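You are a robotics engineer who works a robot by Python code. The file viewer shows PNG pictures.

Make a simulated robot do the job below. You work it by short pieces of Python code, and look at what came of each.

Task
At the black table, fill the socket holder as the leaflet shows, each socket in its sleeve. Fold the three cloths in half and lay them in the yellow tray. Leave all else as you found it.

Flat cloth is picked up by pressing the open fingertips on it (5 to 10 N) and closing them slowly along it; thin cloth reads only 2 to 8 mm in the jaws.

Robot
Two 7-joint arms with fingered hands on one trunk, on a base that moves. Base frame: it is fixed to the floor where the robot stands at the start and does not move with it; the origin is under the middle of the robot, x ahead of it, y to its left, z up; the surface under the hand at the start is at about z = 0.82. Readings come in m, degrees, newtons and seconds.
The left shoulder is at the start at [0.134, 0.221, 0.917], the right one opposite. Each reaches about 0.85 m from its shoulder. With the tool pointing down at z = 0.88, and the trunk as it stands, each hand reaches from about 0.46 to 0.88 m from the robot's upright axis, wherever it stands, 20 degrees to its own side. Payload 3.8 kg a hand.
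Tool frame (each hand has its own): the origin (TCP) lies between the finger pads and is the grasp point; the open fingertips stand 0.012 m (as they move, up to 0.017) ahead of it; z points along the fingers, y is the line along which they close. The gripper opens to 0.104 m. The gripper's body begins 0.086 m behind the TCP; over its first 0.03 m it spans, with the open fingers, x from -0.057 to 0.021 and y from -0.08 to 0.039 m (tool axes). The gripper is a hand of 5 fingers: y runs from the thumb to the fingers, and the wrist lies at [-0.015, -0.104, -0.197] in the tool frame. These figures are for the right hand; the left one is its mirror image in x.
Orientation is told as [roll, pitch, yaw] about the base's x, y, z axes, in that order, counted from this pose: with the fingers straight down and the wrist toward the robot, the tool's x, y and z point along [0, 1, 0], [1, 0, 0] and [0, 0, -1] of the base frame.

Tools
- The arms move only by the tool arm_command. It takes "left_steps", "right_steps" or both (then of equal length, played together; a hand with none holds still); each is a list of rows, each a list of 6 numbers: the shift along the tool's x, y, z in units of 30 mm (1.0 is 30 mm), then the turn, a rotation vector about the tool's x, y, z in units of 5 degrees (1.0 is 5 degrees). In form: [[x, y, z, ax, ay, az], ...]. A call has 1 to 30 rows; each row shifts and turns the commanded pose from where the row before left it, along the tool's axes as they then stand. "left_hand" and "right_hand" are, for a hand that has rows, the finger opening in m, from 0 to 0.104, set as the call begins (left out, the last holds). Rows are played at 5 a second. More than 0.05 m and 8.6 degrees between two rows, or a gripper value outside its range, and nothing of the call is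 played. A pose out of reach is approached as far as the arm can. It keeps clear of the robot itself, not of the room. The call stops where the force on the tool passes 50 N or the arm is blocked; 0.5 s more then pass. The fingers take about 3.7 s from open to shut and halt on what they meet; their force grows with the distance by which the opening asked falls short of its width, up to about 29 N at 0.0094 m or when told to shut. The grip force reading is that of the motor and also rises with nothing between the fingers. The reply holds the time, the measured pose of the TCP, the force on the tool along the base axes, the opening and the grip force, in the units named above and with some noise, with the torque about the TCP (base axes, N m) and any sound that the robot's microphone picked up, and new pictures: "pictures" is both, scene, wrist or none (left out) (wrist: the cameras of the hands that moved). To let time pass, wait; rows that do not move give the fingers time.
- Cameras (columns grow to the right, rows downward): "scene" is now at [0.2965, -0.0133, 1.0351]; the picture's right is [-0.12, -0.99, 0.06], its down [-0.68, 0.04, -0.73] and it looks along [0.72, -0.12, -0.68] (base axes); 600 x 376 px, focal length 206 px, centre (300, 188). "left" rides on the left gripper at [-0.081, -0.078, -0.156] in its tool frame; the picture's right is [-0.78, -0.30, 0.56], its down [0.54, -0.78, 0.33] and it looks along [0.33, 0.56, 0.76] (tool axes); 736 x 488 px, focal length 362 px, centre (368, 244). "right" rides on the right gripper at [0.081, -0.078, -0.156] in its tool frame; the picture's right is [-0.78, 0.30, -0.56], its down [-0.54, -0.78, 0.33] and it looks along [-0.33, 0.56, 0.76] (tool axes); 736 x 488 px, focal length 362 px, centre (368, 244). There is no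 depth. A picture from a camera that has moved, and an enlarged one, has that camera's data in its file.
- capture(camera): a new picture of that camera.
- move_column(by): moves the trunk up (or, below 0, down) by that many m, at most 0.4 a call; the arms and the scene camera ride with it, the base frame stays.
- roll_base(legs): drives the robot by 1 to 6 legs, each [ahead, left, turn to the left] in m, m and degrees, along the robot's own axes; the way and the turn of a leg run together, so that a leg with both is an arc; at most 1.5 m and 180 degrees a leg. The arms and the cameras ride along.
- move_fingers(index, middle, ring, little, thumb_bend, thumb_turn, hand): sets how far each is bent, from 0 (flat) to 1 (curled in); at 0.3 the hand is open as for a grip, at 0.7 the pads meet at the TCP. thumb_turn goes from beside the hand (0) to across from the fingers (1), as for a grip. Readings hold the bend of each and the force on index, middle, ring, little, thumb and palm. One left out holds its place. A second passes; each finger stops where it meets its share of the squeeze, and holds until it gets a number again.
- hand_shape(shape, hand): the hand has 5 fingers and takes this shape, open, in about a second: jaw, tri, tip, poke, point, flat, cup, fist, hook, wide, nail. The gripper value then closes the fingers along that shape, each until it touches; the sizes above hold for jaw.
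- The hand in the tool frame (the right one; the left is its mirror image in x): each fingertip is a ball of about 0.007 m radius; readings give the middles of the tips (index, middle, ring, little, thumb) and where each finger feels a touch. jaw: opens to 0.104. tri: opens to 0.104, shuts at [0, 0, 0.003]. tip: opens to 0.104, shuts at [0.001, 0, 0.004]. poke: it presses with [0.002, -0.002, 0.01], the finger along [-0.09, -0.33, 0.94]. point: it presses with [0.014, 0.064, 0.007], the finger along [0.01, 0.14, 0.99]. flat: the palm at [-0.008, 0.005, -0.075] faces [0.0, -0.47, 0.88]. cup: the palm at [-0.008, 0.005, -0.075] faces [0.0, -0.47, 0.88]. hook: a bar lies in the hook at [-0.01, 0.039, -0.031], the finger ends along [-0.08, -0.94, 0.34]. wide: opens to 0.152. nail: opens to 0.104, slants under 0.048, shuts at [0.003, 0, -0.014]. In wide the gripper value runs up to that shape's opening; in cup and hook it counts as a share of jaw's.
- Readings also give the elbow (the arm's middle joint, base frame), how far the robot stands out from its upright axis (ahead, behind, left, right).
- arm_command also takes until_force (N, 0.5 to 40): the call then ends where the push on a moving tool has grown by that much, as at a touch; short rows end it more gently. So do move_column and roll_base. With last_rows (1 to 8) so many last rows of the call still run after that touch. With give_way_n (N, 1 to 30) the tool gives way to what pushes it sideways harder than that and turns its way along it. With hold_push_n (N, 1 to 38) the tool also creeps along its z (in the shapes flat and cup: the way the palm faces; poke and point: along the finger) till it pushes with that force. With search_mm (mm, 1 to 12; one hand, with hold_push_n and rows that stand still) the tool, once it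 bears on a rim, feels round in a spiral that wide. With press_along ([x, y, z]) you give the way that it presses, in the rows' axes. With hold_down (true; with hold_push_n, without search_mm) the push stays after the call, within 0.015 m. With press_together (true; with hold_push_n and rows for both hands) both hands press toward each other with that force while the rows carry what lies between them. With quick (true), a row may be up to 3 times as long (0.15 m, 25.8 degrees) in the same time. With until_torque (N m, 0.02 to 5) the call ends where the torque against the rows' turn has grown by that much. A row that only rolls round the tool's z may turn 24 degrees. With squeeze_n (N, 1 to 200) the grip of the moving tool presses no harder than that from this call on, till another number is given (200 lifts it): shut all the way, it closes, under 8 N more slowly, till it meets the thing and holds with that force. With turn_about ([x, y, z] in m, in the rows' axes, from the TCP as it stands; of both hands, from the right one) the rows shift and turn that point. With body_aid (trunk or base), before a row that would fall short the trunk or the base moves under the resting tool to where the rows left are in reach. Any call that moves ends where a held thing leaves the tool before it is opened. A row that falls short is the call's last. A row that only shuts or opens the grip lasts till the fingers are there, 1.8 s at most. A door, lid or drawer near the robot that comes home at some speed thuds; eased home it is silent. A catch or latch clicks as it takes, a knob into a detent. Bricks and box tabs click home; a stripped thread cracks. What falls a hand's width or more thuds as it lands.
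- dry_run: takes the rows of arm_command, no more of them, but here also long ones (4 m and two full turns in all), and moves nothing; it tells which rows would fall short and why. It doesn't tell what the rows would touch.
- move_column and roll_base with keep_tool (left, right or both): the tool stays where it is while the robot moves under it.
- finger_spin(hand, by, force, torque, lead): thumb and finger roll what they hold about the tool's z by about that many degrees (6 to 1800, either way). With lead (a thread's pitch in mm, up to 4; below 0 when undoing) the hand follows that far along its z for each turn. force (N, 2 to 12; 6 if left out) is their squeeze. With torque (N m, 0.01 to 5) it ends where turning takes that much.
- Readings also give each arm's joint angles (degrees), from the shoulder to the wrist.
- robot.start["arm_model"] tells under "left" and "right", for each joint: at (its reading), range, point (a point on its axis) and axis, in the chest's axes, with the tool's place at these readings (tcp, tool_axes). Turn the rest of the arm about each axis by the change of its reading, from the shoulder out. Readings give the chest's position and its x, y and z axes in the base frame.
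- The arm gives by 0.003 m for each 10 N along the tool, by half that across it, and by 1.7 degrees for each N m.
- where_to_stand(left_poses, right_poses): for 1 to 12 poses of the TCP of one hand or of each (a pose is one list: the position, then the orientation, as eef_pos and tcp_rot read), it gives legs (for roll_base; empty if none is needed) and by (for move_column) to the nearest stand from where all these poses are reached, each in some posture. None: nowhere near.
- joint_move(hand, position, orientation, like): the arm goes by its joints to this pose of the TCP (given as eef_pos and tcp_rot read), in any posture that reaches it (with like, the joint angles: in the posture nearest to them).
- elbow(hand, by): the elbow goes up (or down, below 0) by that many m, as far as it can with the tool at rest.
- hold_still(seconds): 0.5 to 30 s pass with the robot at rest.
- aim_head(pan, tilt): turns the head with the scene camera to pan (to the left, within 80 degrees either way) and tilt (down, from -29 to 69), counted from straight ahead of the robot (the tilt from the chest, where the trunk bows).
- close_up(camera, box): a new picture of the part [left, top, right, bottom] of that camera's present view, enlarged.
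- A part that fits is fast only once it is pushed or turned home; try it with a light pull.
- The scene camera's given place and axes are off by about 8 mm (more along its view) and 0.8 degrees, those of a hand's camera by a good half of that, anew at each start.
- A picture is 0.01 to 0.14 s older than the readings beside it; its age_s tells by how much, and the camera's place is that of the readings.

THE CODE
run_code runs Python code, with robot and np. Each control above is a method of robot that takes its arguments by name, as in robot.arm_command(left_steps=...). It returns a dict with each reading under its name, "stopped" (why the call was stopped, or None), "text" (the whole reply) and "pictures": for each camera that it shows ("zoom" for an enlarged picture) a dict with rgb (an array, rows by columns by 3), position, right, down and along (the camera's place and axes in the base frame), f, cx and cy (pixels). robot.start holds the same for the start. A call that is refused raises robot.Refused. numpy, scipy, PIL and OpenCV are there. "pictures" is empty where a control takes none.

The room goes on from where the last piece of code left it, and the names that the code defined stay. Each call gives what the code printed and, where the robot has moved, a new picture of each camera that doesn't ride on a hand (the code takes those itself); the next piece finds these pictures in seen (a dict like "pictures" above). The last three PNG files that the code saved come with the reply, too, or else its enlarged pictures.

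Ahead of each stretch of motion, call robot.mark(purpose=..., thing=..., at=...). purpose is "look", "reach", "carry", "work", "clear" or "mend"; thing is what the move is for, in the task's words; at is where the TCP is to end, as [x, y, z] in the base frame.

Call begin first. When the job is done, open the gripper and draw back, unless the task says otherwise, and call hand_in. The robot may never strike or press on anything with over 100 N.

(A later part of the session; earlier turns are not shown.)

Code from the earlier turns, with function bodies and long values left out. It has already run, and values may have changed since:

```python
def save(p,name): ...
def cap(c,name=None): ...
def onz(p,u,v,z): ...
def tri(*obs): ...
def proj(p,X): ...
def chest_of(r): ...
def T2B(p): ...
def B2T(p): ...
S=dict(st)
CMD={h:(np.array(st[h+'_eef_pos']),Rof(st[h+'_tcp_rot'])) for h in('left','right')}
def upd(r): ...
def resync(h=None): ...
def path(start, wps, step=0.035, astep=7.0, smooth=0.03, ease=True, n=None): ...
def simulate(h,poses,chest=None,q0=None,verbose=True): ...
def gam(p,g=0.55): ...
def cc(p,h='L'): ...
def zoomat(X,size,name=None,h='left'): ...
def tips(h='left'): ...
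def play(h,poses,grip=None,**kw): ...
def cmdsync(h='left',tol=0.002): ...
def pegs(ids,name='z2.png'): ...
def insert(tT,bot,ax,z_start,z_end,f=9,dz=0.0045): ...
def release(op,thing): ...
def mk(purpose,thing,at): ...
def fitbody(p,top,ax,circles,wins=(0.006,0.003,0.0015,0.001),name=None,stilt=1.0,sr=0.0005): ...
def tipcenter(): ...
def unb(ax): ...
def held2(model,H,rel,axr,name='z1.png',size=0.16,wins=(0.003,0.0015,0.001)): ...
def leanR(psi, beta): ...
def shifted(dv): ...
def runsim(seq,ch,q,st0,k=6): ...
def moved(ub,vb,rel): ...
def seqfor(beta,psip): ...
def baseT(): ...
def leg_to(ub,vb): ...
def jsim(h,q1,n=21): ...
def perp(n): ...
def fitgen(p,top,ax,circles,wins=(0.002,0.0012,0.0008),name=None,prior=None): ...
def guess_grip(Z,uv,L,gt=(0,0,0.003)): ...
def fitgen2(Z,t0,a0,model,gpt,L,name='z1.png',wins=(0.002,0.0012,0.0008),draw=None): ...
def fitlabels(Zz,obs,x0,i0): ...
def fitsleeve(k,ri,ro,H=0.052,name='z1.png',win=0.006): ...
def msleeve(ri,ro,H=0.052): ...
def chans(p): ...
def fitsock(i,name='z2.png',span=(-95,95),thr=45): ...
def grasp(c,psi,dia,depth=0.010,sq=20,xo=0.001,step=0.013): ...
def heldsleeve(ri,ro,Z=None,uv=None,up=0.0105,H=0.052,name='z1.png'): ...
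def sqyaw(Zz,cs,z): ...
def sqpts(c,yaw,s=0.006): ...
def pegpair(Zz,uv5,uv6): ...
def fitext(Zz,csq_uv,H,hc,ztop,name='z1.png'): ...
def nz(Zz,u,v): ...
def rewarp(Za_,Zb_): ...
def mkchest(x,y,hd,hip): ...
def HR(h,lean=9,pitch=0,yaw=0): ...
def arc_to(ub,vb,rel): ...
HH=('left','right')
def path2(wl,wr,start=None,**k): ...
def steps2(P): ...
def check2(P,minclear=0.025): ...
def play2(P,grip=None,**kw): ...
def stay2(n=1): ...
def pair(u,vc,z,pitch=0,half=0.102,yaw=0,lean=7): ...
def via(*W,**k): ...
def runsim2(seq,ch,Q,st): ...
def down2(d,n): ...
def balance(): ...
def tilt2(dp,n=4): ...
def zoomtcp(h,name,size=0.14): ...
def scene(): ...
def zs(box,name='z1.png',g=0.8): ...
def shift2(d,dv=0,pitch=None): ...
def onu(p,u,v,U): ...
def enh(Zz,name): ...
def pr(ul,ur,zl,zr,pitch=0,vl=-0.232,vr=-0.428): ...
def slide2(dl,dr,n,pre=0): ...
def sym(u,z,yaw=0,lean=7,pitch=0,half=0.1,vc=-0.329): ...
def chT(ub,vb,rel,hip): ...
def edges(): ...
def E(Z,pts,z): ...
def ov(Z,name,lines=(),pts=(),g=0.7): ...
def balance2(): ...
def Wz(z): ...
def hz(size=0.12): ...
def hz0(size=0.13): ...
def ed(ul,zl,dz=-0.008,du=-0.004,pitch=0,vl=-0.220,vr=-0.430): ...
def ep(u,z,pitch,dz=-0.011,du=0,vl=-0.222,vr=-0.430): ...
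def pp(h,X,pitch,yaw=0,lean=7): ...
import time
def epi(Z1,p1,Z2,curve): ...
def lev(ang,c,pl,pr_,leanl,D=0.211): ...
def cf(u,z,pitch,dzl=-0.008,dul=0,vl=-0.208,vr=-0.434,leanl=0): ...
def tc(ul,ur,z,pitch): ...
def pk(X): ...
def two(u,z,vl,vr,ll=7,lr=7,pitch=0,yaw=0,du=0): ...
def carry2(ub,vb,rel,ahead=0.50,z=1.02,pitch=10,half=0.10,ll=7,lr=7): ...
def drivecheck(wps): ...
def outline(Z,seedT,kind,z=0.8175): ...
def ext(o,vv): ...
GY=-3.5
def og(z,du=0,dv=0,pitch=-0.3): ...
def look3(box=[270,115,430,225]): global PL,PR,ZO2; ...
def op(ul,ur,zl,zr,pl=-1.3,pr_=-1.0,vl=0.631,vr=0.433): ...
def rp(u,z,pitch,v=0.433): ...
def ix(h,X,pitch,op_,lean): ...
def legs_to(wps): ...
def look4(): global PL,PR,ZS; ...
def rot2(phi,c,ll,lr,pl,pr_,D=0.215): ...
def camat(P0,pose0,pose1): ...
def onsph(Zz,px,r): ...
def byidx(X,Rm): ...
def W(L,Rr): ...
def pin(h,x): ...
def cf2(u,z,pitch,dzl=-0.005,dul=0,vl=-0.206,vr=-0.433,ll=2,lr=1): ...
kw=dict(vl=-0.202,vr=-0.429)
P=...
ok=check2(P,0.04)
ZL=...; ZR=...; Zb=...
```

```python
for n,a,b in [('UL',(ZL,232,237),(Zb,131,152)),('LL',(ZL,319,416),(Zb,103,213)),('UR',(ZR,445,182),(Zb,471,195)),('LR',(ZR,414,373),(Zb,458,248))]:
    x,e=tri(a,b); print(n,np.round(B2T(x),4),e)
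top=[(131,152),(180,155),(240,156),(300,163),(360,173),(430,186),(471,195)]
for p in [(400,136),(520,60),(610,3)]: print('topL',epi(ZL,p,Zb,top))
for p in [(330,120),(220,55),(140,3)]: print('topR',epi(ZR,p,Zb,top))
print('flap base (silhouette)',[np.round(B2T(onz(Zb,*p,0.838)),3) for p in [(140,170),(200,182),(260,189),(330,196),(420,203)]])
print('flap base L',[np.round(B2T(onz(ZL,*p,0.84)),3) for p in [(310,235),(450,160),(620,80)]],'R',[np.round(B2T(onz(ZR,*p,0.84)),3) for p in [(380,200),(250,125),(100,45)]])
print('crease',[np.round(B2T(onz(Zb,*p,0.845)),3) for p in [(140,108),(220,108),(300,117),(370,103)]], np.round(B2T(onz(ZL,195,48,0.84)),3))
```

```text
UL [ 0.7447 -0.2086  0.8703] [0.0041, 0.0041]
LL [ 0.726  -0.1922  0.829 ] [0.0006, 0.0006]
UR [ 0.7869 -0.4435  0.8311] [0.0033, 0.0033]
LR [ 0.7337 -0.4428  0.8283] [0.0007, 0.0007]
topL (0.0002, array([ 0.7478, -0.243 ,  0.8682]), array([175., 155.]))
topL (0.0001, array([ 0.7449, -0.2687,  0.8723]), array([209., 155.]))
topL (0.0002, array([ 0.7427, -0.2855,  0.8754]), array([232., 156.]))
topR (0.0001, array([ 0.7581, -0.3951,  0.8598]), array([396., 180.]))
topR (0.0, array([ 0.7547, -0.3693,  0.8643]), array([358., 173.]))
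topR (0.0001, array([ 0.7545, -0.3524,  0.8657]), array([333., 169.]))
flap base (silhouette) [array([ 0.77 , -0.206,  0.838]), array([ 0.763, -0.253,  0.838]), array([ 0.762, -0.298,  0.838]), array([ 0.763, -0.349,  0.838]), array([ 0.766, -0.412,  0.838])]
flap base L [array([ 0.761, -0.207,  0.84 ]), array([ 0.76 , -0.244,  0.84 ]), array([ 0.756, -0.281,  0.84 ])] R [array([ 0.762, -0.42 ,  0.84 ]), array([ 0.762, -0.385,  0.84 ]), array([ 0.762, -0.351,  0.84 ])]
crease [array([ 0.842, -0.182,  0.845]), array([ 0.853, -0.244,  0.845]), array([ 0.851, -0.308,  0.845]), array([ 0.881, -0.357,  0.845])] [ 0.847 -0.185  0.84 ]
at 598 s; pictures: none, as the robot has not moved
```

```python
P=via(cf2(0.752,0.849,17,dzl=0.0,dul=0.004,**kw),step=0.004)
ok=check2(P,0.03)
if ok:
    r=play2(P)
    mk('clear','orange cloth',T2B([0.72,-0.17,0.95]))
    W1=cf2(0.741,0.851,17,dzl=0,dul=0.004,**kw)
    P1={h:path(CMD[h],[W1[h]],n=4,ease=False) for h in HH}
    P2={h:path(W1[h],[w[h] for w in (cf2(0.733,0.860,17,dzl=0,dul=0.004,vl=-0.180,vr=-0.453),cf2(0.725,0.90,15,dzl=0,vl=-0.178,vr=-0.460,ll=6,lr=5),cf2(0.715,0.96,13,dzl=0,vl=-0.19,vr=-0.455,ll=9,lr=8))],step=0.012,smooth=0.008) for h in HH}
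    P={h:P1[h]+P2[h] for h in HH}
    if check2(P,0.015):
        r=play2(P,grip=0.025)
        print(r['stopped'])
        Zb=zs([235,95,365,175],'a.png',0.7)
        ZL=zoomat(T2B([0.77,-0.25,0.83]),0.25,None,'left'); save(gam(ZL,0.7),'b.png')
        ZR=zoomat(T2B([0.77,-0.39,0.83]),0.25,None,'right'); save(gam(ZR,0.7),'c.png')
```

```text
sim n 4 maxerr 0.0mm 0.0deg min clear 38 at row 3 sphere 19 qend [ 74.  39. -58.  73.  43. -46.  30.]
sim n 4 maxerr 0.0mm 0.0deg min clear 295 at row 3 sphere 11 qend [ 106.    9. -112.   67. -135.   54.  -92.]
['every row is in reach']
left T [ 0.7547 -0.2016  0.8529] miss [-0.1  0.3  0.1] F [0.3, -1.1, 0.2] open 0.0 grip 11.4 ff [0.0, 0.0, 0.0, 0.1, 0.1, 0.0] q [74, 39, -58, 73, 43, -46, 30]
right T [ 0.7505 -0.4287  0.8523] miss [-0.2  0.4 -0.5] F [0.4, 0.9, 0.4] open 0.0 grip 12.2 ff [0.1, 0.1, 0.0, 0.1, 0.0, 0.1] q [106, 10, -112, 67, -135, 54, -92]
sim n 16 maxerr 0.0mm 0.0deg min clear 20 at row 9 sphere 17 qend [ 81.  47. -52.  82.  60. -60.  25.]
sim n 16 maxerr 0.0mm 0.0deg min clear 290 at row 3 sphere 11 qend [ 118.   23. -105.   84. -122.   58.  -99.]
['every row is in reach']
left T [ 0.7141 -0.1885  0.9638] miss [ 0.1  0.9 -0. ] F [0.5, -0.1, -0.2] open 0.0254 grip 0.0 ff [0.0, 0.1, 0.1, 0.0, 0.1, 0.1] q [82, 47, -54, 82, 61, -59, 26]
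right T [ 0.7141 -0.456   0.9635] miss [-0.1 -0.5 -0.4] F [0.3, -0.2, 0.3] open 0.0251 grip 0.0 ff [0.0, 0.0, 0.0, 0.0, 0.0, 0.0] q [118, 23, -106, 84, -122, 58, -98]
None
at 603 s; pictures: scene, a.png, b.png, c.png
```

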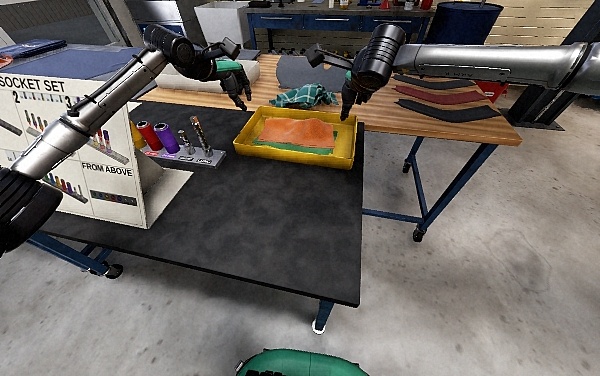

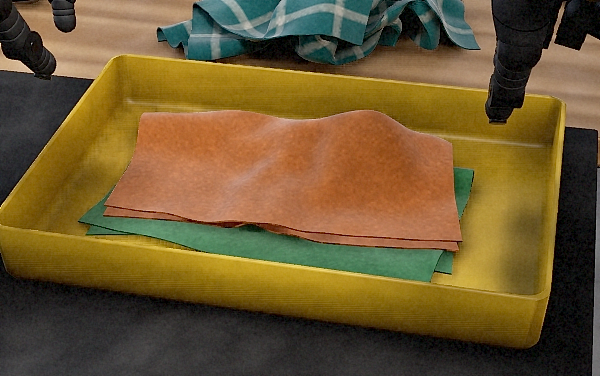

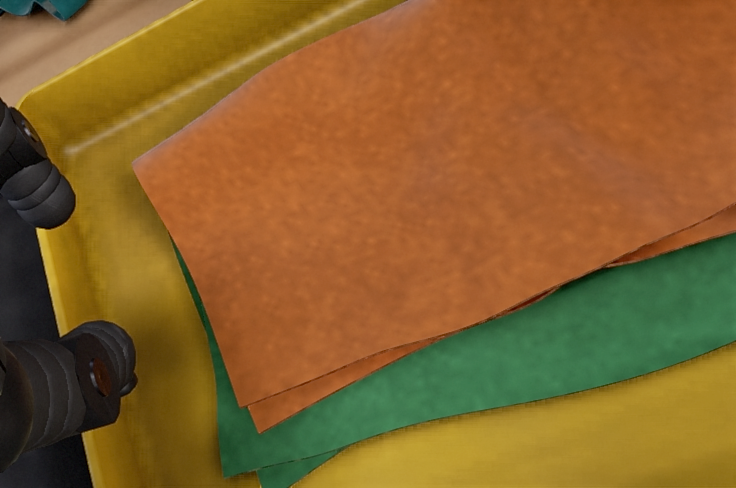

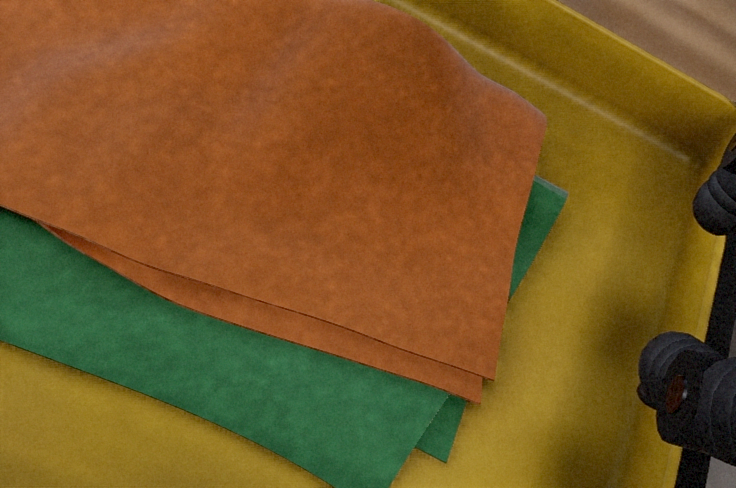

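```python
sil=[(141,113),(230,109),(300,119),(340,114),(372,110),(410,128),(452,140)]
for p in [(545,120),(480,75),(440,35),(400,8)]: print(p,epi(ZR,p,Zb,sil))
for p in [(133,163),(270,65),(400,3)]: print(p,epi(ZL,p,Zb,sil))
for n,a,b in [('UL',(ZL,239,406),(Zb,105,205)),('LL',(ZL,260,433),(Zb,104,214)),('UR',(ZR,495,380),(Zb,462,242)),('LR',(ZR,481,403),(Zb,459,250))]:
    x,e=tri(a,b); print(n,np.round(B2T(x),4),e)
PR=cc(cap('right'),'R'); save(gam(PR,0.7),'a.png')
PL=cc(cap('left'),'L'); save(gam(PL,0.7),'b.png')
```

```text
(545, 120) (0.0002, array([ 0.8432, -0.4242,  0.8454]), array([451., 140.]))
(480, 75) (0.0003, array([ 0.8413, -0.3938,  0.8528]), array([410., 128.]))
(440, 35) (0.0, array([ 0.8445, -0.3742,  0.8586]), array([385., 116.]))
(400, 8) (0.0002, array([ 0.845 , -0.357 ,  0.8606]), array([362., 111.]))
(133, 163) (0.0002, array([ 0.842 , -0.1855,  0.8442]), array([144., 113.]))
(270, 65) (0.0001, array([ 0.8479, -0.2512,  0.8503]), array([227., 109.]))
(400, 3) (0.0001, array([ 0.843 , -0.3025,  0.8512]), array([290., 118.]))
UL [ 0.7374 -0.188   0.8301] [0.0005, 0.0005]
LL [ 0.7261 -0.1914  0.8306] [0.0006, 0.0006]
UR [ 0.7446 -0.4454  0.828 ] [0.0013, 0.0013]
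LR [ 0.7358 -0.4441  0.8275] [0.0011, 0.0011]
at 603 s; pictures: a.png, b.png
```

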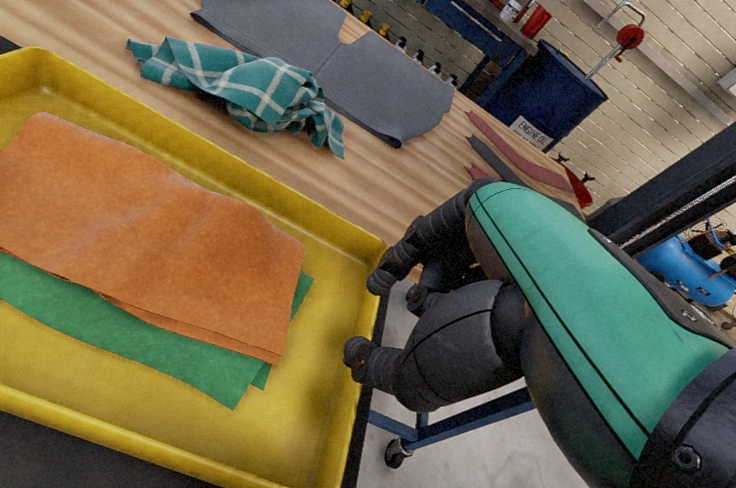

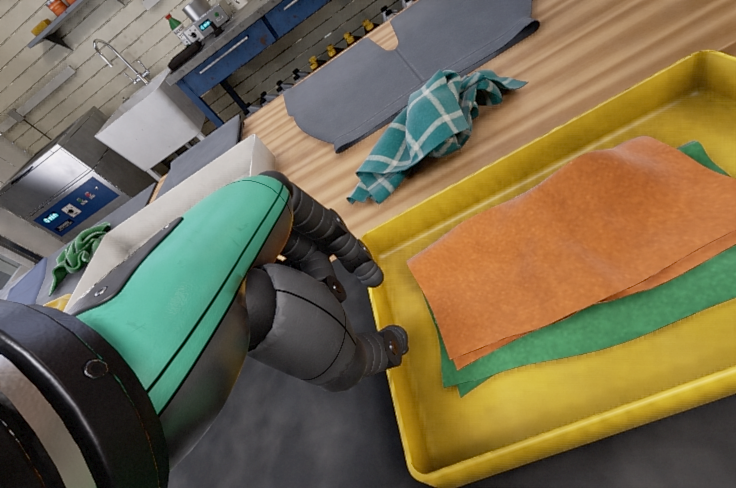

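```python
print(baseT(), GY)
```

```text
(array([ 0.0263, -0.4888]), 4.800000000000001) -3.5
at 603 s; pictures: none, as the robot has not moved
```

```python
ch0=chest_of(S); Q0={h:np.array(S[h+'_joint angles']) for h in HH}
(ub,vb),rel=baseT()
Qc=runsim2([[carry2(ub,vb,rel,ahead=0.50,z=1.02)]],ch0,Q0,CMD)
def trial(ub,vb,rel,ll,lr,yaw,hip=0.82,ahead=0.5):
    ch=chT(ub,vb,rel,hip); st=carry2(ub,vb,rel); Q=dict(Qc); res=[]; worst=1; err=0
    for W_ in ([two(0.66,0.93,0.638,0.43,ll,lr,2,yaw),two(0.679,0.83,0.638,0.422,ll,lr,0,yaw)],[two(0.70,0.95,0.645,0.429,ll,lr,3,yaw),two(0.70,1.09,0.66,0.445,ll,lr,10,yaw)]):
        P=via(*W_,start=st,step=0.03)
        for h in HH:
            o=simulate(h,P[h],chest=ch,q0=Q[h],verbose=False); Q[h]=o[-1][4]; st[h]=P[h][-1]
            worst=min(worst,min(x[2] for x in o)); err=max(err,max(x[0] for x in o)); res.append(np.round(Q[h]).astype(int).tolist())
    return round(worst*1000),round(err*1000,1),res[:2]
import itertools
t0=time.time(); out=[]
for ub_,vb_,rel_ in [(0.0,0.72,-8),(0.03,0.76,-9),(-0.03,0.72,-6),(0.0,0.68,-4),(0.0,0.76,-12),(-0.05,0.76,-10),(0.03,0.72,-4)]:
    for ll,lr,yaw in [(22,-9,0),(18,-5,-5),(15,0,-10)]:
        print((ub_,vb_,rel_),(ll,lr,yaw),trial(ub_,vb_,rel_,ll,lr,yaw))
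print(time.time()-t0)
```

```text
| e0 c42/16 sw-18 [86, 49, -54, 129, 53, -93, 69] | e0 c319/11 sw12 [132, 54, -102, 129, -113, 71, -97]
(0.0, 0.72, -8) (22, -9, 0) (8, np.float64(0.1), [[75, 22, -65, 75, 41, -60, 66], [107, 31, -112, 68, -108, 47, -142]])
(0.0, 0.72, -8) (18, -5, -5) (4, np.float64(0.1), [[77, 20, -66, 72, 44, -60, 59], [107, 32, -112, 67, -108, 47, -137]])
(0.0, 0.72, -8) (15, 0, -10) (-1, np.float64(0.1), [[78, 20, -66, 70, 47, -60, 51], [106, 33, -111, 68, -107, 47, -131]])
(0.03, 0.76, -9) (22, -9, 0) (10, np.float64(0.1), [[75, 20, -67, 79, 37, -63, 74], [109, 39, -114, 75, -110, 46, -142]])
(0.03, 0.76, -9) (18, -5, -5) (7, np.float64(0.0), [[77, 19, -68, 77, 40, -64, 66], [109, 39, -113, 75, -109, 46, -137]])
(0.03, 0.76, -9) (15, 0, -10) (2, np.float64(0.1), [[78, 18, -68, 75, 43, -63, 59], [108, 40, -112, 75, -108, 45, -132]])
(-0.03, 0.72, -6) (22, -9, 0) (14, np.float64(0.0), [[78, 14, -64, 61, 44, -56, 59], [105, 29, -111, 58, -105, 46, -147]])
(-0.03, 0.72, -6) (18, -5, -5) (11, np.float64(0.1), [[80, 12, -65, 58, 47, -57, 51], [105, 29, -110, 58, -104, 46, -143]])
(-0.03, 0.72, -6) (15, 0, -10) (5, np.float64(0.0), [[81, 11, -65, 56, 50, -57, 43], [105, 30, -109, 58, -103, 46, -137]])
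(0.0, 0.68, -4) (22, -9, 0) (-5, np.float64(0.1), [[75, 21, -64, 74, 44, -58, 61], [109, 35, -114, 74, -113, 49, -133]])
(0.0, 0.68, -4) (18, -5, -5) (-8, np.float64(0.0), [[77, 20, -65, 72, 47, -59, 54], [109, 35, -113, 74, -112, 50, -128]])
(0.0, 0.68, -4) (15, 0, -10) (-12, np.float64(0.1), [[78, 19, -66, 70, 49, -59, 47], [108, 37, -112, 75, -111, 49, -123]])
(0.0, 0.76, -12) (22, -9, 0) (21, np.float64(0.0), [[75, 22, -65, 75, 39, -61, 70], [105, 27, -110, 59, -103, 45, -152]])
(0.0, 0.76, -12) (18, -5, -5) (17, np.float64(0.0), [[77, 20, -66, 72, 42, -62, 63], [105, 27, -110, 58, -102, 45, -147]])
(0.0, 0.76, -12) (15, 0, -10) (11, np.float64(0.0), [[78, 20, -66, 70, 45, -61, 55], [104, 28, -109, 58, -101, 45, -142]])
(-0.05, 0.76, -10) (22, -9, 0) (35, np.float64(3.2), [[80, 11, -64, 53, 44, -54, 59], [100, 16, -105, 34, -94, 45, -168]])
(-0.05, 0.76, -10) (18, -5, -5) (32, np.float64(0.1), [[82, 9, -64, 49, 47, -55, 50], [99, 16, -104, 33, -94, 45, -163]])
(-0.05, 0.76, -10) (15, 0, -10) (25, np.float64(0.1), [[83, 7, -65, 46, 50, -55, 42], [99, 17, -103, 33, -93, 45, -158]])
(0.03, 0.72, -4) (22, -9, 0) (-4, np.float64(0.1), [[75, 19, -67, 79, 40, -61, 69], [111, 44, -115, 83, -115, 49, -133]])
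(0.03, 0.72, -4) (18, -5, -5) (-7, np.float64(0.1), [[77, 18, -68, 76, 42, -62, 61], [111, 45, -115, 83, -114, 49, -128]])
(0.03, 0.72, -4) (15, 0, -10) (-11, np.float64(0.1), [[78, 17, -68, 74, 45, -62, 54], [110, 46, -114, 83, -113, 48, -123]])
1.6234488487243652
at 603 s; pictures: none, as the robot has not moved
```

```python
res=[]
for ub_ in (-0.06,-0.03,0.0,0.03,0.06):
  for vb_ in (0.76,0.80,0.84,0.88):
    for rel_ in (-10,-15,-20,-25):
      for ll,lr,yaw in [(18,-5,-3),(22,-10,0)]:
        c,e,q=trial(ub_,vb_,rel_,ll,lr,yaw)
        if e<0.5: res.append((c,ub_,vb_,rel_,ll,lr,yaw,q))
res.sort(key=lambda x:-x[0])
for x in res[:25]: print(x)
```

```text
(40, 0.03, 0.88, -10, 22, -10, 0, [[81, -2, -70, 55, 34, -60, 76], [106, 43, -111, 61, -96, 41, -167]])
(39, 0.06, 0.88, -15, 22, -10, 0, [[77, 10, -70, 72, 31, -67, 84], [106, 40, -111, 65, -98, 41, -164]])
(38, -0.03, 0.8, -10, 22, -10, 0, [[81, 6, -66, 53, 41, -56, 64], [102, 25, -107, 44, -96, 43, -166]])
(38, 0.0, 0.84, -10, 22, -10, 0, [[80, 3, -68, 55, 37, -58, 70], [104, 35, -110, 54, -97, 42, -165]])
(38, 0.03, 0.8, -25, 22, -10, 0, [[70, 38, -62, 92, 35, -68, 83], [101, 10, -106, 44, -97, 44, -167]])
(38, 0.06, 0.84, -25, 22, -10, 0, [[71, 33, -65, 93, 32, -72, 88], [103, 20, -108, 54, -97, 42, -165]])
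(36, 0.03, 0.84, -15, 22, -10, 0, [[77, 15, -68, 73, 34, -65, 79], [105, 32, -110, 59, -99, 42, -162]])
(35, 0.0, 0.8, -15, 22, -10, 0, [[76, 20, -65, 72, 37, -62, 73], [103, 23, -108, 50, -98, 43, -162]])
(35, 0.06, 0.88, -10, 22, -10, 0, [[79, 2, -72, 65, 32, -64, 81], [109, 49, -114, 72, -101, 41, -161]])
(34, 0.06, 0.84, -20, 22, -10, 0, [[73, 25, -67, 87, 32, -70, 86], [106, 29, -110, 63, -101, 42, -160]])
(33, 0.0, 0.76, -20, 22, -10, 0, [[72, 35, -62, 85, 39, -63, 75], [101, 10, -106, 42, -99, 45, -162]])
(32, 0.03, 0.8, -20, 22, -10, 0, [[72, 30, -64, 87, 35, -67, 81], [104, 21, -109, 55, -100, 44, -159]])
(32, 0.03, 0.84, -10, 22, -10, 0, [[78, 7, -69, 66, 35, -62, 76], [107, 42, -113, 67, -102, 42, -157]])
(31, 0.03, 0.84, -20, 18, -5, -3, [[76, 22, -67, 78, 35, -68, 77], [101, 22, -105, 47, -92, 43, -168]])
(31, 0.03, 0.88, -10, 18, -5, -3, [[82, -4, -71, 51, 37, -61, 70], [105, 43, -110, 59, -92, 41, -167]])
(30, -0.03, 0.76, -10, 22, -10, 0, [[78, 14, -65, 61, 42, -57, 63], [103, 23, -109, 48, -100, 45, -158]])
(30, 0.0, 0.8, -10, 22, -10, 0, [[78, 11, -67, 64, 38, -60, 70], [105, 33, -111, 59, -101, 43, -156]])
(30, 0.06, 0.8, -25, 22, -10, 0, [[69, 40, -63, 99, 33, -71, 88], [104, 18, -109, 59, -102, 44, -157]])
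(30, 0.06, 0.84, -15, 22, -10, 0, [[75, 18, -69, 81, 32, -68, 84], [108, 39, -113, 71, -104, 42, -155]])
(29, -0.03, 0.8, -10, 18, -5, -3, [[82, 4, -67, 49, 42, -57, 58], [101, 25, -105, 42, -92, 44, -166]])
(29, 0.0, 0.84, -10, 18, -5, -3, [[82, 1, -69, 52, 39, -59, 65], [103, 35, -108, 52, -93, 42, -165]])
(29, 0.03, 0.8, -25, 18, -5, -3, [[72, 37, -64, 91, 37, -69, 78], [100, 10, -104, 42, -94, 44, -167]])
(29, 0.06, 0.84, -25, 18, -5, -3, [[73, 32, -66, 91, 34, -73, 83], [102, 20, -106, 52, -94, 43, -166]])
(29, 0.06, 0.88, -15, 18, -5, -3, [[79, 8, -71, 70, 33, -68, 79], [105, 40, -110, 63, -94, 41, -165]])
(28, -0.03, 0.76, -15, 18, -5, -3, [[78, 22, -64, 67, 42, -60, 62], [99, 11, -103, 33, -93, 45, -166]])
at 603 s; pictures: none, as the robot has not moved
```

```python
print(trial(0.0,0.81,-13,22,-10,0),trial(0.01,0.82,-14,22,-10,0),trial(-0.015,0.80,-13,22,-10,0))
ti=np.array(S['right_fingertips'][0])
C2=carry2(ub,vb,rel)
for pitch in (0,4,8,12):
    Rm=HR('right',8,pitch,0)
    Pr=path(CMD['right'],[byidx([0.80,-0.385,0.91],Rm),byidx([0.84,-0.362,0.878],Rm),byidx([0.84,-0.362,0.836],Rm)],step=0.025)
    print(pitch,end=' '); simulate('right',Pr)
```

```text
(35, np.float64(0.0), [[78, 14, -66, 67, 37, -61, 72], [104, 27, -109, 53, -98, 43, -162]]) (35, np.float64(0.0), [[77, 15, -67, 70, 36, -62, 75], [104, 28, -109, 54, -98, 43, -162]]) (37, np.float64(0.0), [[78, 14, -66, 64, 39, -59, 69], [102, 23, -108, 46, -97, 43, -165]])
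0 sim n 10 maxerr 57.8mm 0.4deg min clear 293 at row 6 sphere 11 qend [  99.  -15.  -97.   12. -101.   52. -139.]
4 sim n 10 maxerr 44.3mm 0.3deg min clear 288 at row 4 sphere 11 qend [  97.  -17.  -98.    9. -104.   47. -137.]
8 sim n 10 maxerr 31.1mm 0.1deg min clear 283 at row 4 sphere 11 qend [  95.  -17.  -98.   11. -111.   42. -132.]
12 sim n 10 maxerr 23.0mm 0.2deg min clear 278 at row 5 sphere 11 qend [  94.  -18. -102.    9. -112.   39. -129.]
at 603 s; pictures: none, as the robot has not moved
```

```python
for pitch in (20,24,28):
    Pr=path(CMD['right'],[pp('right',[0.80,-0.385,0.91],pitch,0,8),pp('right',[0.843,-0.362,0.876],pitch,0,8),pp('right',[0.843,-0.362,0.836],pitch,0,8)],step=0.025)
    print(pitch,end=' '); simulate('right',Pr)
pitch=26
P=path2([(T2B([0.64,-0.27,1.01]),HR('left',8,11,2)),C2['left']],[pp('right',[0.80,-0.39,0.92],22,0,8),pp('right',[0.843,-0.362,0.878],pitch,0,8)],step=0.025)
print('cams',np.round([np.linalg.norm(a[0]+a[1]@[-0.081,-0.078,-0.156]-b[0]-b[1]@[0.081,-0.078,-0.156]) for a,b in zip(P['left'],P['right'])],3))
print([np.round(B2T(b[0]+b[1]@[0.081,-0.078,-0.156]),3) for b in P['right'][::3]], [np.round(B2T(b[0]),3) for b in P['left'][::3]])
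check2(P)
```

```text
20 sim n 11 maxerr 26.5mm 0.4deg min clear 280 at row 5 sphere 11 qend [  93.  -18. -106.   10. -121.   33. -119.]
24 sim n 11 maxerr 19.1mm 0.2deg min clear 277 at row 5 sphere 11 qend [  92.  -18. -109.   10. -128.   30. -111.]
28 sim n 11 maxerr 13.4mm 0.1deg min clear 275 at row 5 sphere 11 qend [  91.  -18. -111.   11. -137.   28. -101.]
cams [0.138 0.119 0.112 0.119 0.138 0.165 0.197 0.232 0.268 0.305 0.336 0.35 ]
[array([ 0.605, -0.391,  1.102]), array([ 0.633, -0.363,  1.077]), array([ 0.661, -0.335,  1.049]), array([ 0.688, -0.313,  1.012])] [array([ 0.706, -0.197,  0.969]), array([ 0.66 , -0.248,  0.997]), array([ 0.604, -0.292,  1.013]), array([ 0.541, -0.332,  1.018])]
sim n 12 maxerr 0.0mm 0.0deg min clear 40 at row 0 sphere 16 qend [ 86.  49. -55. 129.  53. -93.  69.]
sim n 12 maxerr 9.1mm 0.1deg min clear 280 at row 7 sphere 11 qend [  95.  -18. -107.   11. -128.   31. -112.]
['right hand would fall short: row 11, 12 (row 11: the arm is stretched; short by 0.005 m and 0.0 degrees; the last pose is in reach with the trunk moved by -0.15 m; with body_aid the robot looks for a place from which the rows are in reach)']
at 603 s; pictures: scene
```

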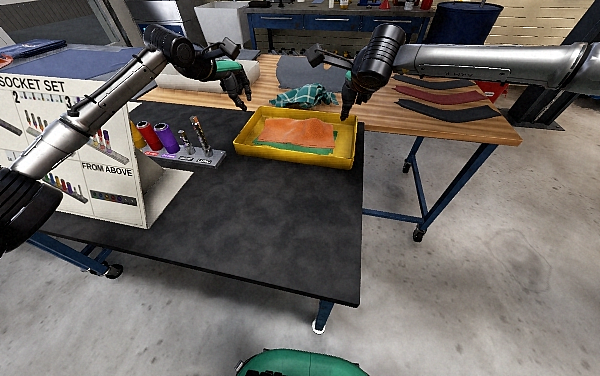

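```python
for pitch in (15,20,24,28):
    Pl=path(CMD['left'],[pp('left',[0.80,-0.32,0.92],pitch,-10,10),pp('left',[0.843,-0.36,0.876],pitch,-10,10),pp('left',[0.843,-0.36,0.836],pitch,-10,10)],step=0.025)
    print(pitch,end=' '); simulate('left',Pl)
pitch=22
P=path2([pp('left',[0.775,-0.26,0.935],18,-5,10),pp('left',[0.842,-0.36,0.878],pitch,-10,10)],[(T2B([0.64,-0.53,1.0]),HR('right',8,11,2)),C2['right']],step=0.025)
print('cams',np.round([np.linalg.norm(a[0]+a[1]@[-0.081,-0.078,-0.156]-b[0]-b[1]@[0.081,-0.078,-0.156]) for a,b in zip(P['left'],P['right'])],3))
check2(P)
```

```text
15 sim n 13 maxerr 11.2mm 0.1deg min clear 34 at row 0 sphere 16 qend [ 89.  -2. -53.  11.  72. -34. -13.]
20 sim n 13 maxerr 0.1mm 0.0deg min clear 34 at row 0 sphere 16 qend [ 87.  -0. -53.  14.  73. -29. -16.]
24 sim n 13 maxerr 0.0mm 0.0deg min clear 34 at row 0 sphere 16 qend [ 82.   7. -57.  29.  67. -26.  -5.]
28 sim n 13 maxerr 0.0mm 0.0deg min clear 34 at row 0 sphere 16 qend [ 80.  10. -59.  35.  65. -21.  -0.]
cams [0.153 0.161 0.174 0.191 0.21  0.229 0.25  0.274 0.301 0.326 0.337]
sim n 11 maxerr 0.0mm 0.0deg min clear 33 at row 0 sphere 16 qend [ 85.   8. -57.  33.  64. -32.   2.]
sim n 11 maxerr 0.1mm 0.0deg min clear 322 at row 0 sphere 11 qend [ 132.   54. -102.  129. -113.   71.  -97.]
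['every row is in reach']
at 603 s; pictures: scene
```

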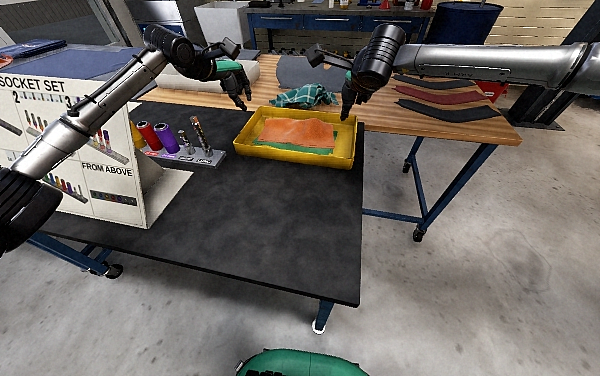

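```python
pitch=25
P=path2([pp('left',[0.775,-0.26,0.935],18,-5,10),pp('left',[0.843,-0.36,0.877],pitch,-10,10)],[(T2B([0.64,-0.53,1.0]),HR('right',8,11,2)),C2['right']],step=0.025)
if check2(P):
    mk('work','orange cloth',T2B([0.843,-0.36,0.84]))
    a=steps2(P); r=upd(robot.arm_command(**a,left_hand=0.0)); resync(); print(r['stopped'],S['left_opening'])
    Pl=path(CMD['left'],[pp('left',[0.843,-0.36,0.832],pitch,-10,10)],n=9,ease=False)
    r=play('left',Pl,until_force=3)
    print(r['stopped'],S['left_wrist_force'],[np.round(B2T(t),4) for t in tips('left')][::4],S['left_finger forces'])
    ZL=zoomat(T2B([0.83,-0.36,0.84]),0.2,None,'left'); save(gam(ZL,0.7),'b.png')
    Zb=zs([235,95,365,175],'a.png',0.7)
```

```text
sim n 11 maxerr 0.0mm 0.0deg min clear 34 at row 0 sphere 16 qend [ 83.  11. -58.  37.  62. -29.   4.]
sim n 11 maxerr 0.1mm 0.0deg min clear 322 at row 0 sphere 11 qend [ 132.   54. -102.  129. -113.   71.  -97.]
['every row is in reach']
None 0.0
stopped in row 9 (left hand): the force on the tool changed by as much as was asked; the commanded pose now lies on the row's line, as far along as the tool got [0.5, -0.8, 1.8] [array([ 0.8437, -0.3612,  0.837 ]), array([ 0.8405, -0.3524,  0.8344])] [0.0, 0.0, 0.1, 0.1, 0.0, 0.0]
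at 609 s; pictures: scene, b.png, a.png
```

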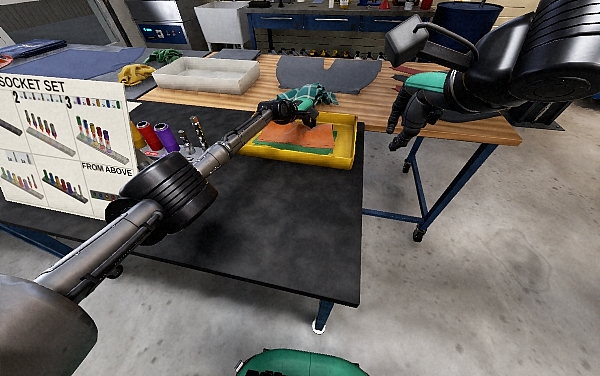

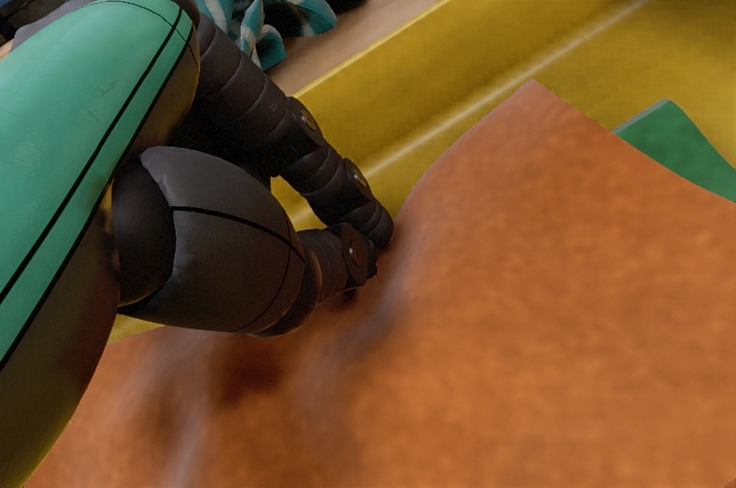

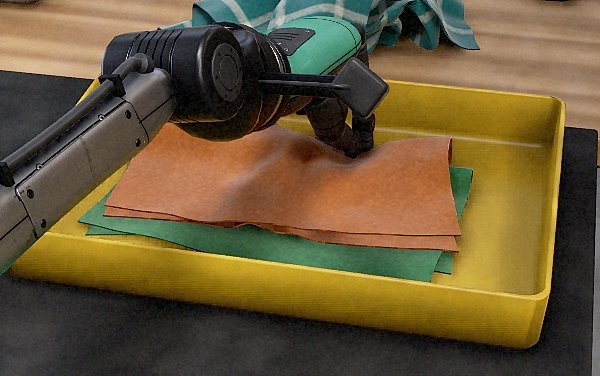

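```python
Pl=path(CMD['left'],[pp('left',[0.84,-0.36,0.89],24,-9,10),pp('left',[0.74,-0.355,0.98],16,-3,8),C2['left']],step=0.03,smooth=0.02)
o=simulate('left',Pl)
mk('clear','orange cloth',C2['left'][0])
r=play('left',Pl); print(r['stopped'])
Zb=zs([235,95,365,175],'a.png',0.7)
ZL=zoomat(T2B([0.78,-0.32,0.83]),0.36,None,'left'); save(gam(ZL,0.7),'b.png')
drivecheck([(-0.135,-0.36,0),(-0.135,0.62,0),(-0.10,0.80,-5),(0.0,0.81,-13)])
```

```text
sim n 16 maxerr 0.0mm 0.0deg min clear 86 at row 5 sphere 23 qend [ 81.  47. -49. 129.  50. -96.  66.]
None
[-0.135 -0.36   0.   ] {'left': 136, 'right': 396}
[-0.135  0.62   0.   ] {'left': 67, 'right': 65}
[-0.1  0.8 -5. ] {'left': 360, 'right': 133}
[  0.     0.81 -13.  ] {'left': 399, 'right': 171}
at 613 s; pictures: scene, a.png, b.png
```

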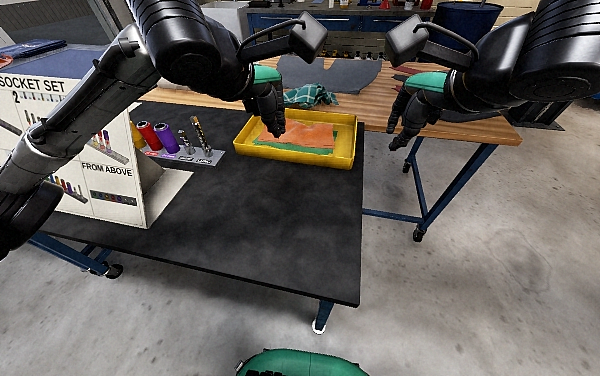

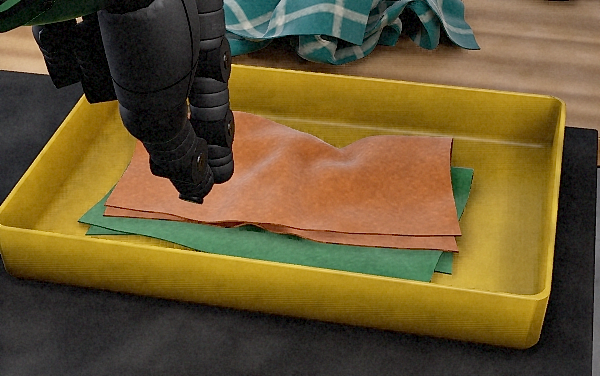

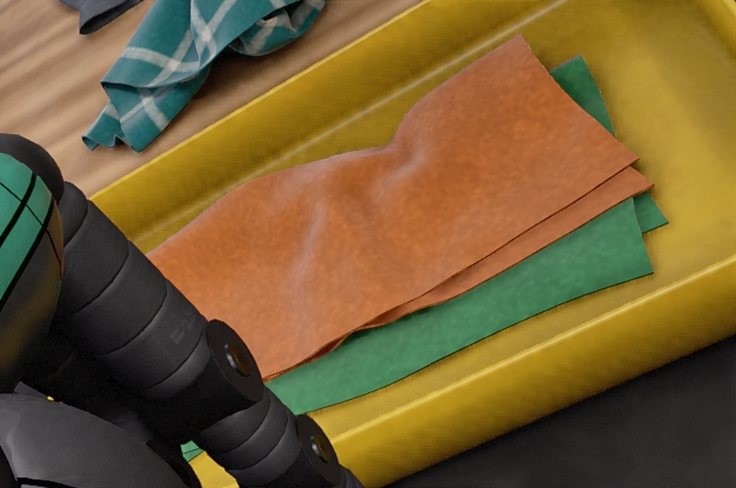

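```python
wps=[(-0.135,-0.36,0),(-0.135,0.62,0),(0.0,0.81,-13)]
drivecheck(wps)
mk('reach','white cloth',T2B([0.50,0.70,1.02]))
r=upd(robot.roll_base(legs=legs_to(wps))); resync()
print(r['stopped'],baseT())
Sx=cc(cap('scene'),'S'); save(gam(Sx,0.8),'a.png')
print(B2T(Sx['position']),proj(Sx,T2B([0.78,0.53,0.817])))
```

```text
[-0.135 -0.36   0.   ] {'left': 136, 'right': 396}
[-0.135  0.62   0.   ] {'left': 67, 'right': 65}
[  0.     0.81 -13.  ] {'left': 360, 'right': 133}
None (array([-0.0044,  0.7979]), -12.9)
[0.1769 0.7756 1.226 ] [354.9564 132.7106]
at 622 s; pictures: scene, a.png
```

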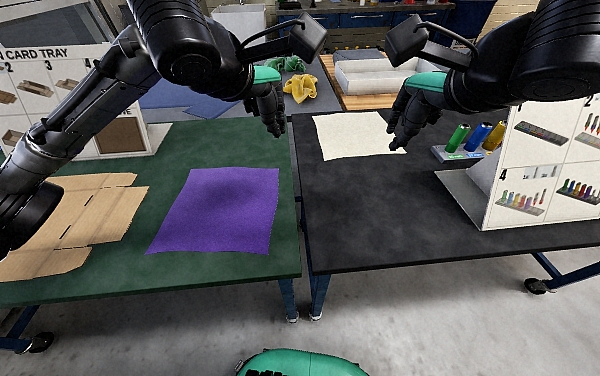

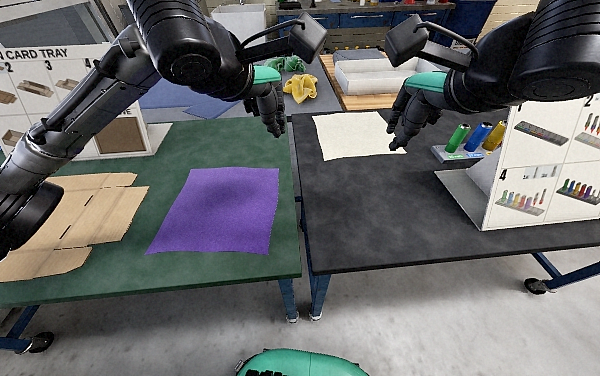

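```python
Zw=zs([295,95,425,175],'a.png',0.9)
print('leaflet corner',B2T(onz(Sx,481,231,0.8155)),'table corner',B2T(onz(Sx,312,270,0.8155)))
print('pred top-left of leaflet',proj(Sx,T2B([0.516,0.362,1.083])))
(ub,vb),rel=baseT(); Qc={h:np.array(S[h+'_joint angles']) for h in HH}
print(trial(ub,vb,rel,22,-10,0),trial(ub,vb,rel,22,-14,0),trial(ub,vb,rel,22,-10,-6))
```

```text
leaflet corner [0.3702 0.3624 0.8155] table corner [0.3264 0.7455 0.8155]
pred top-left of leaflet [521.0121  76.6162]
(33, np.float64(0.0), [[75, 15, -61, 68, 35, -62, 69], [103, 26, -108, 52, -99, 44, -161]]) (44, np.float64(0.0), [[75, 15, -61, 68, 35, -62, 69], [104, 25, -110, 53, -104, 45, -157]]) (43, np.float64(0.0), [[75, 15, -60, 67, 40, -59, 60], [104, 25, -110, 52, -103, 46, -152]])
at 622 s; pictures: a.png
```

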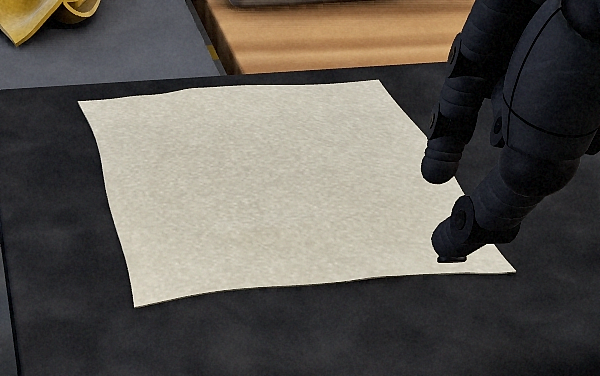

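```python
for n,p in [('NL',(134,306)),('NR',(516,271)),('FL',(78,101)),('FR',(380,80)),('n1',(190,294)),('n2',(330,283)),('n3',(440,273)),('l1',(125,255)),('l2',(106,200))]: print(n,np.round(B2T(onz(Zw,*p,0.8175)),4))
LLw,LRw,GY=20,-10,-3
P=via(two(0.60,0.97,0.70,0.49,14,-2,6,-8),two(0.675,0.865,0.638,0.423,LLw,LRw,0,GY),step=0.03)
print(len(P['left'])); check2(P)
print('cams',np.round([np.linalg.norm(a[0]+a[1]@[-0.081,-0.078,-0.156]-b[0]-b[1]@[0.081,-0.078,-0.156]) for a,b in zip(P['left'],P['right'])],3))
print([B2T(CMD[h][0]) for h in HH])
```

```text
NL [0.6465 0.6636 0.8175]
NR [0.6495 0.4035 0.8175]
FL [0.9127 0.663  0.8175]
FR [0.9113 0.4026 0.8175]
n1 [0.6538 0.6247 0.8175]
n2 [0.6531 0.5301 0.8175]
n3 [0.6539 0.4542 0.8175]
l1 [0.7005 0.6601 0.8175]
l2 [0.7673 0.6626 0.8175]
12
sim n 12 maxerr 0.0mm 0.0deg min clear 242 at row 11 sphere 11 qend [ 77.  16. -60.  73.  38. -68.  66.]
sim n 12 maxerr 0.0mm 0.0deg min clear 37 at row 11 sphere 16 qend [ 108.   29. -109.   59. -102.   49. -154.]
['every row is in reach']
cams [0.079 0.078 0.077 0.076 0.076 0.077 0.079 0.082 0.085 0.088 0.091 0.093]
[array([0.5096, 0.7824, 1.0208]), array([0.4639, 0.587 , 1.0204])]
at 622 s; pictures: scene
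```

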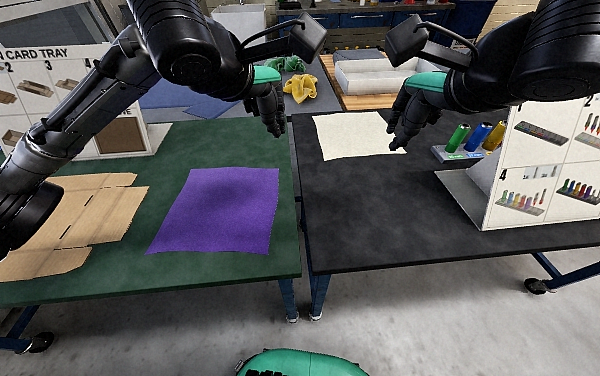

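```python
P=via(two(0.60,0.97,0.70,0.49,14,-2,6,-8),two(0.685,0.858,0.641,0.426,LLw,LRw,0,GY),step=0.03)
if check2(P):
    mk('reach','white cloth',T2B([0.685,0.533,0.83]))
    r=play2({h:P[h]+[P[h][-1]] for h in HH},grip=0.07)
    print(r['stopped'],B2T(S['right_elbow']))
    for h in HH: print(h,[np.round(B2T(t),4).tolist() for t in tips(h)])
    ZL=zoomat(T2B([0.69,0.63,0.8175]),0.2,None,'left'); save(gam(ZL,0.9),'b.png')
    ZR=zoomat(T2B([0.69,0.44,0.8175]),0.2,None,'right'); save(gam(ZR,0.9),'c.png')
```

```text
sim n 13 maxerr 0.0mm 0.0deg min clear 249 at row 11 sphere 11 qend [ 77.  16. -60.  70.  38. -66.  64.]
sim n 13 maxerr 0.1mm 0.0deg min clear 40 at row 12 sphere 16 qend [ 107.   26. -108.   54. -101.   48. -155.]
['every row is in reach']
left T [0.6852 0.6413 0.8573] miss [ 0.3  0.2 -0.7] F [0.4, -0.5, 0.9] open 0.0837 grip 0.1 ff [0.0, 0.0, 0.1, 0.0, 0.0, 0.1] q [77, 16, -59, 70, 37, -66, 64]
right T [0.6851 0.4256 0.857 ] miss [ 0.1 -0.4 -1. ] F [-0.2, 0.1, 0.3] open 0.0686 grip 0.0 ff [0.0, 0.0, 0.0, 0.0, 0.0, 0.1] q [106, 26, -107, 55, -102, 48, -155]
None [0.2598 0.4012 1.1061]
left [[0.726, 0.6365, 0.8507], [0.6828, 0.6662, 0.8989], [0.6803, 0.6829, 0.8993], [0.6798, 0.6975, 0.9028], [0.6424, 0.6423, 0.854]]
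right [[0.7258, 0.4232, 0.8533], [0.6805, 0.4262, 0.9047], [0.6771, 0.4107, 0.915], [0.6764, 0.4002, 0.9243], [0.6424, 0.4269, 0.8529]]
at 626 s; pictures: scene, b.png, c.png
```

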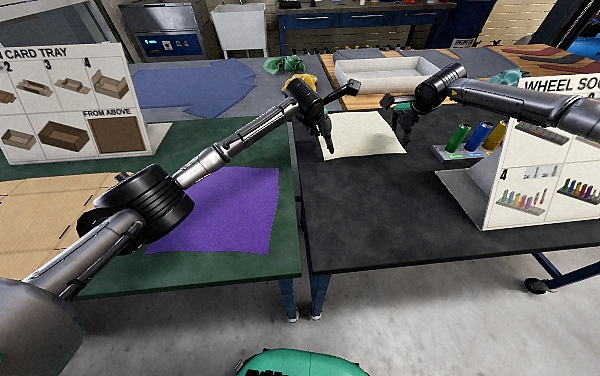

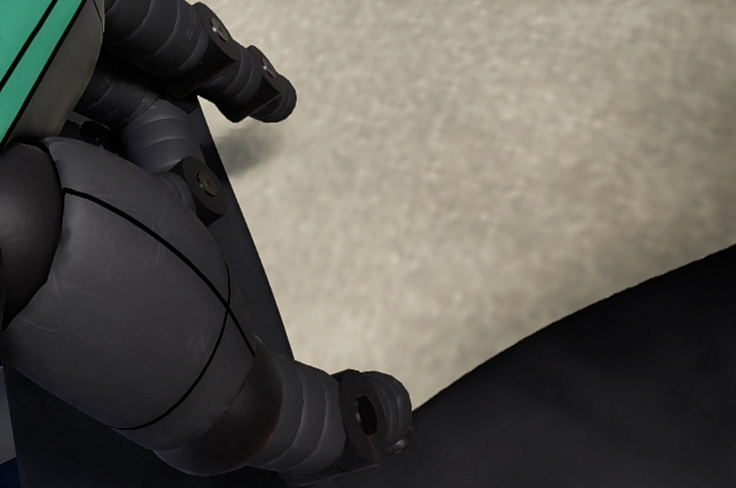

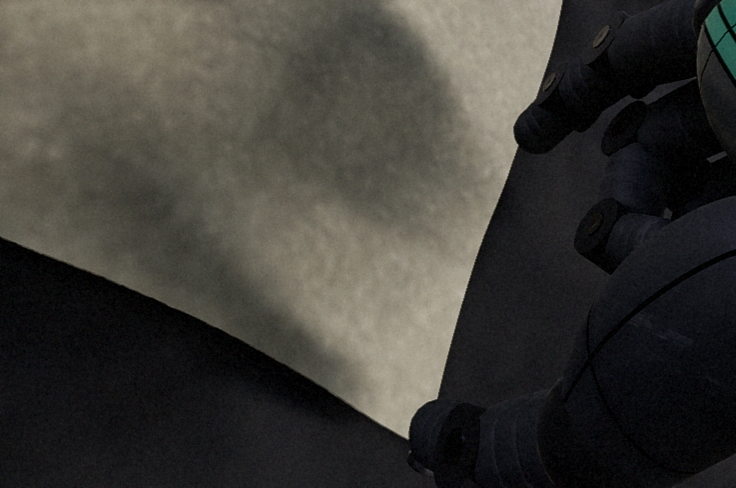

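```python
print('L near',[np.round(B2T(onz(ZL,*p,0.8195))[:2],4).tolist() for p in [(415,408),(480,362),(560,319),(650,280),(735,243)]])
print('L side',[np.round(B2T(onz(ZL,*p,0.8195))[:2],4).tolist() for p in [(199,98),(230,180),(262,268),(295,358)]])
print('R near',[np.round(B2T(onz(ZR,*p,0.8195))[:2],4).tolist() for p in [(408,438),(330,391),(230,335),(130,290),(2,237)]])
print('R side',[np.round(B2T(onz(ZR,*p,0.8195))[:2],4).tolist() for p in [(438,397),(455,325),(485,232),(516,152),(560,10)]])
r=upd(robot.capture(camera='left'))
for h in HH: print(h,S[h+'_opening'],S[h+'_fingertips'][0],S[h+'_fingertips'][4],S.get(h+'_finger bends'),[k for k in S if h in k] if h=='left' else '')
print(r['text'])
```

```text
L near [[0.6471, 0.6364], [0.6505, 0.6175], [0.6517, 0.5956], [0.6512, 0.5723], [0.6508, 0.5505]]
L side [[0.7586, 0.6593], [0.7265, 0.6592], [0.6968, 0.6593], [0.6704, 0.6594]]
R near [[0.6491, 0.4101], [0.6517, 0.4369], [0.6538, 0.4665], [0.6537, 0.4911], [0.6527, 0.5174]]
R side [[0.6617, 0.4045], [0.6816, 0.4059], [0.7118, 0.405], [0.7431, 0.402], [0.808, 0.4006]]
left 0.0837 [-0.0001, 0.041, 0.0072] [-0.0001, -0.0428, 0.0034] None ['left_eef_pos', 'left_tcp_rot', 'left_wrist_force', 'left_mean force', 'left_wrist_torque', 'left_opening', 'left_grip_force', 'left_shape', 'left_bend', 'left_finger forces', 'left_fingertips', 'left_joint angles', 'left_elbow', 'trunk travel left (down, up)', "left joints allow a turn about the tool's z of", 'left_touch', 'stopped in row 8 (left hand)', 'stopped in row 10 (left hand)', 'stopped in row 5 (left hand)', 'stopped in row 12 (left hand)', 'stopped in row 19 (left hand)', 'stopped in row 20 (left hand)', 'stopped in row 11 (left hand)', 'stopped in row 3 (left hand)', 'stopped in row 4 (left hand)', 'stopped in row 6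 (left hand)', 'stopped in row 9 (left hand)']
right 0.0686 [0.0003, 0.0407, 0.0038] [-0.0001, -0.0428, 0.0041] None 
taken
at 628 s; pictures: none, as the robot has not moved
```

```python
for h in HH: print(h,S[h+'_shape'],S[h+'_bend'],S[h+'_fingertips'],S.get(h+'_touch'),S[h+'_grip_force'])
save(gam(cc(cap('left'),'L'),0.7),'a.png'); save(gam(cc(cap('right'),'R'),0.7),'b.png')
```

```text
left tip [0.4, 0.93, 0.95, 0.96, 0.43, 1.0] [[-0.0001, 0.041, 0.0072], [0.0091, -0.0036, -0.0475], [0.0245, -0.007, -0.0536], [0.037, -0.0083, -0.0618], [-0.0001, -0.0428, 0.0034]] [None, None, None, None, [0.0046, -0.01, 0.0113]] 0.1
right tip [0.43, 0.93, 0.95, 0.96, 0.43, 1.0] [[0.0003, 0.0407, 0.0038], [-0.0081, -0.0046, -0.047], [-0.0253, -0.0072, -0.0544], [-0.0373, -0.0073, -0.0617], [-0.0001, -0.0428, 0.0041]] [[0.0032, 0.0195, 0.01], None, None, None, None] 0.0
at 630 s; pictures: a.png, b.png
```

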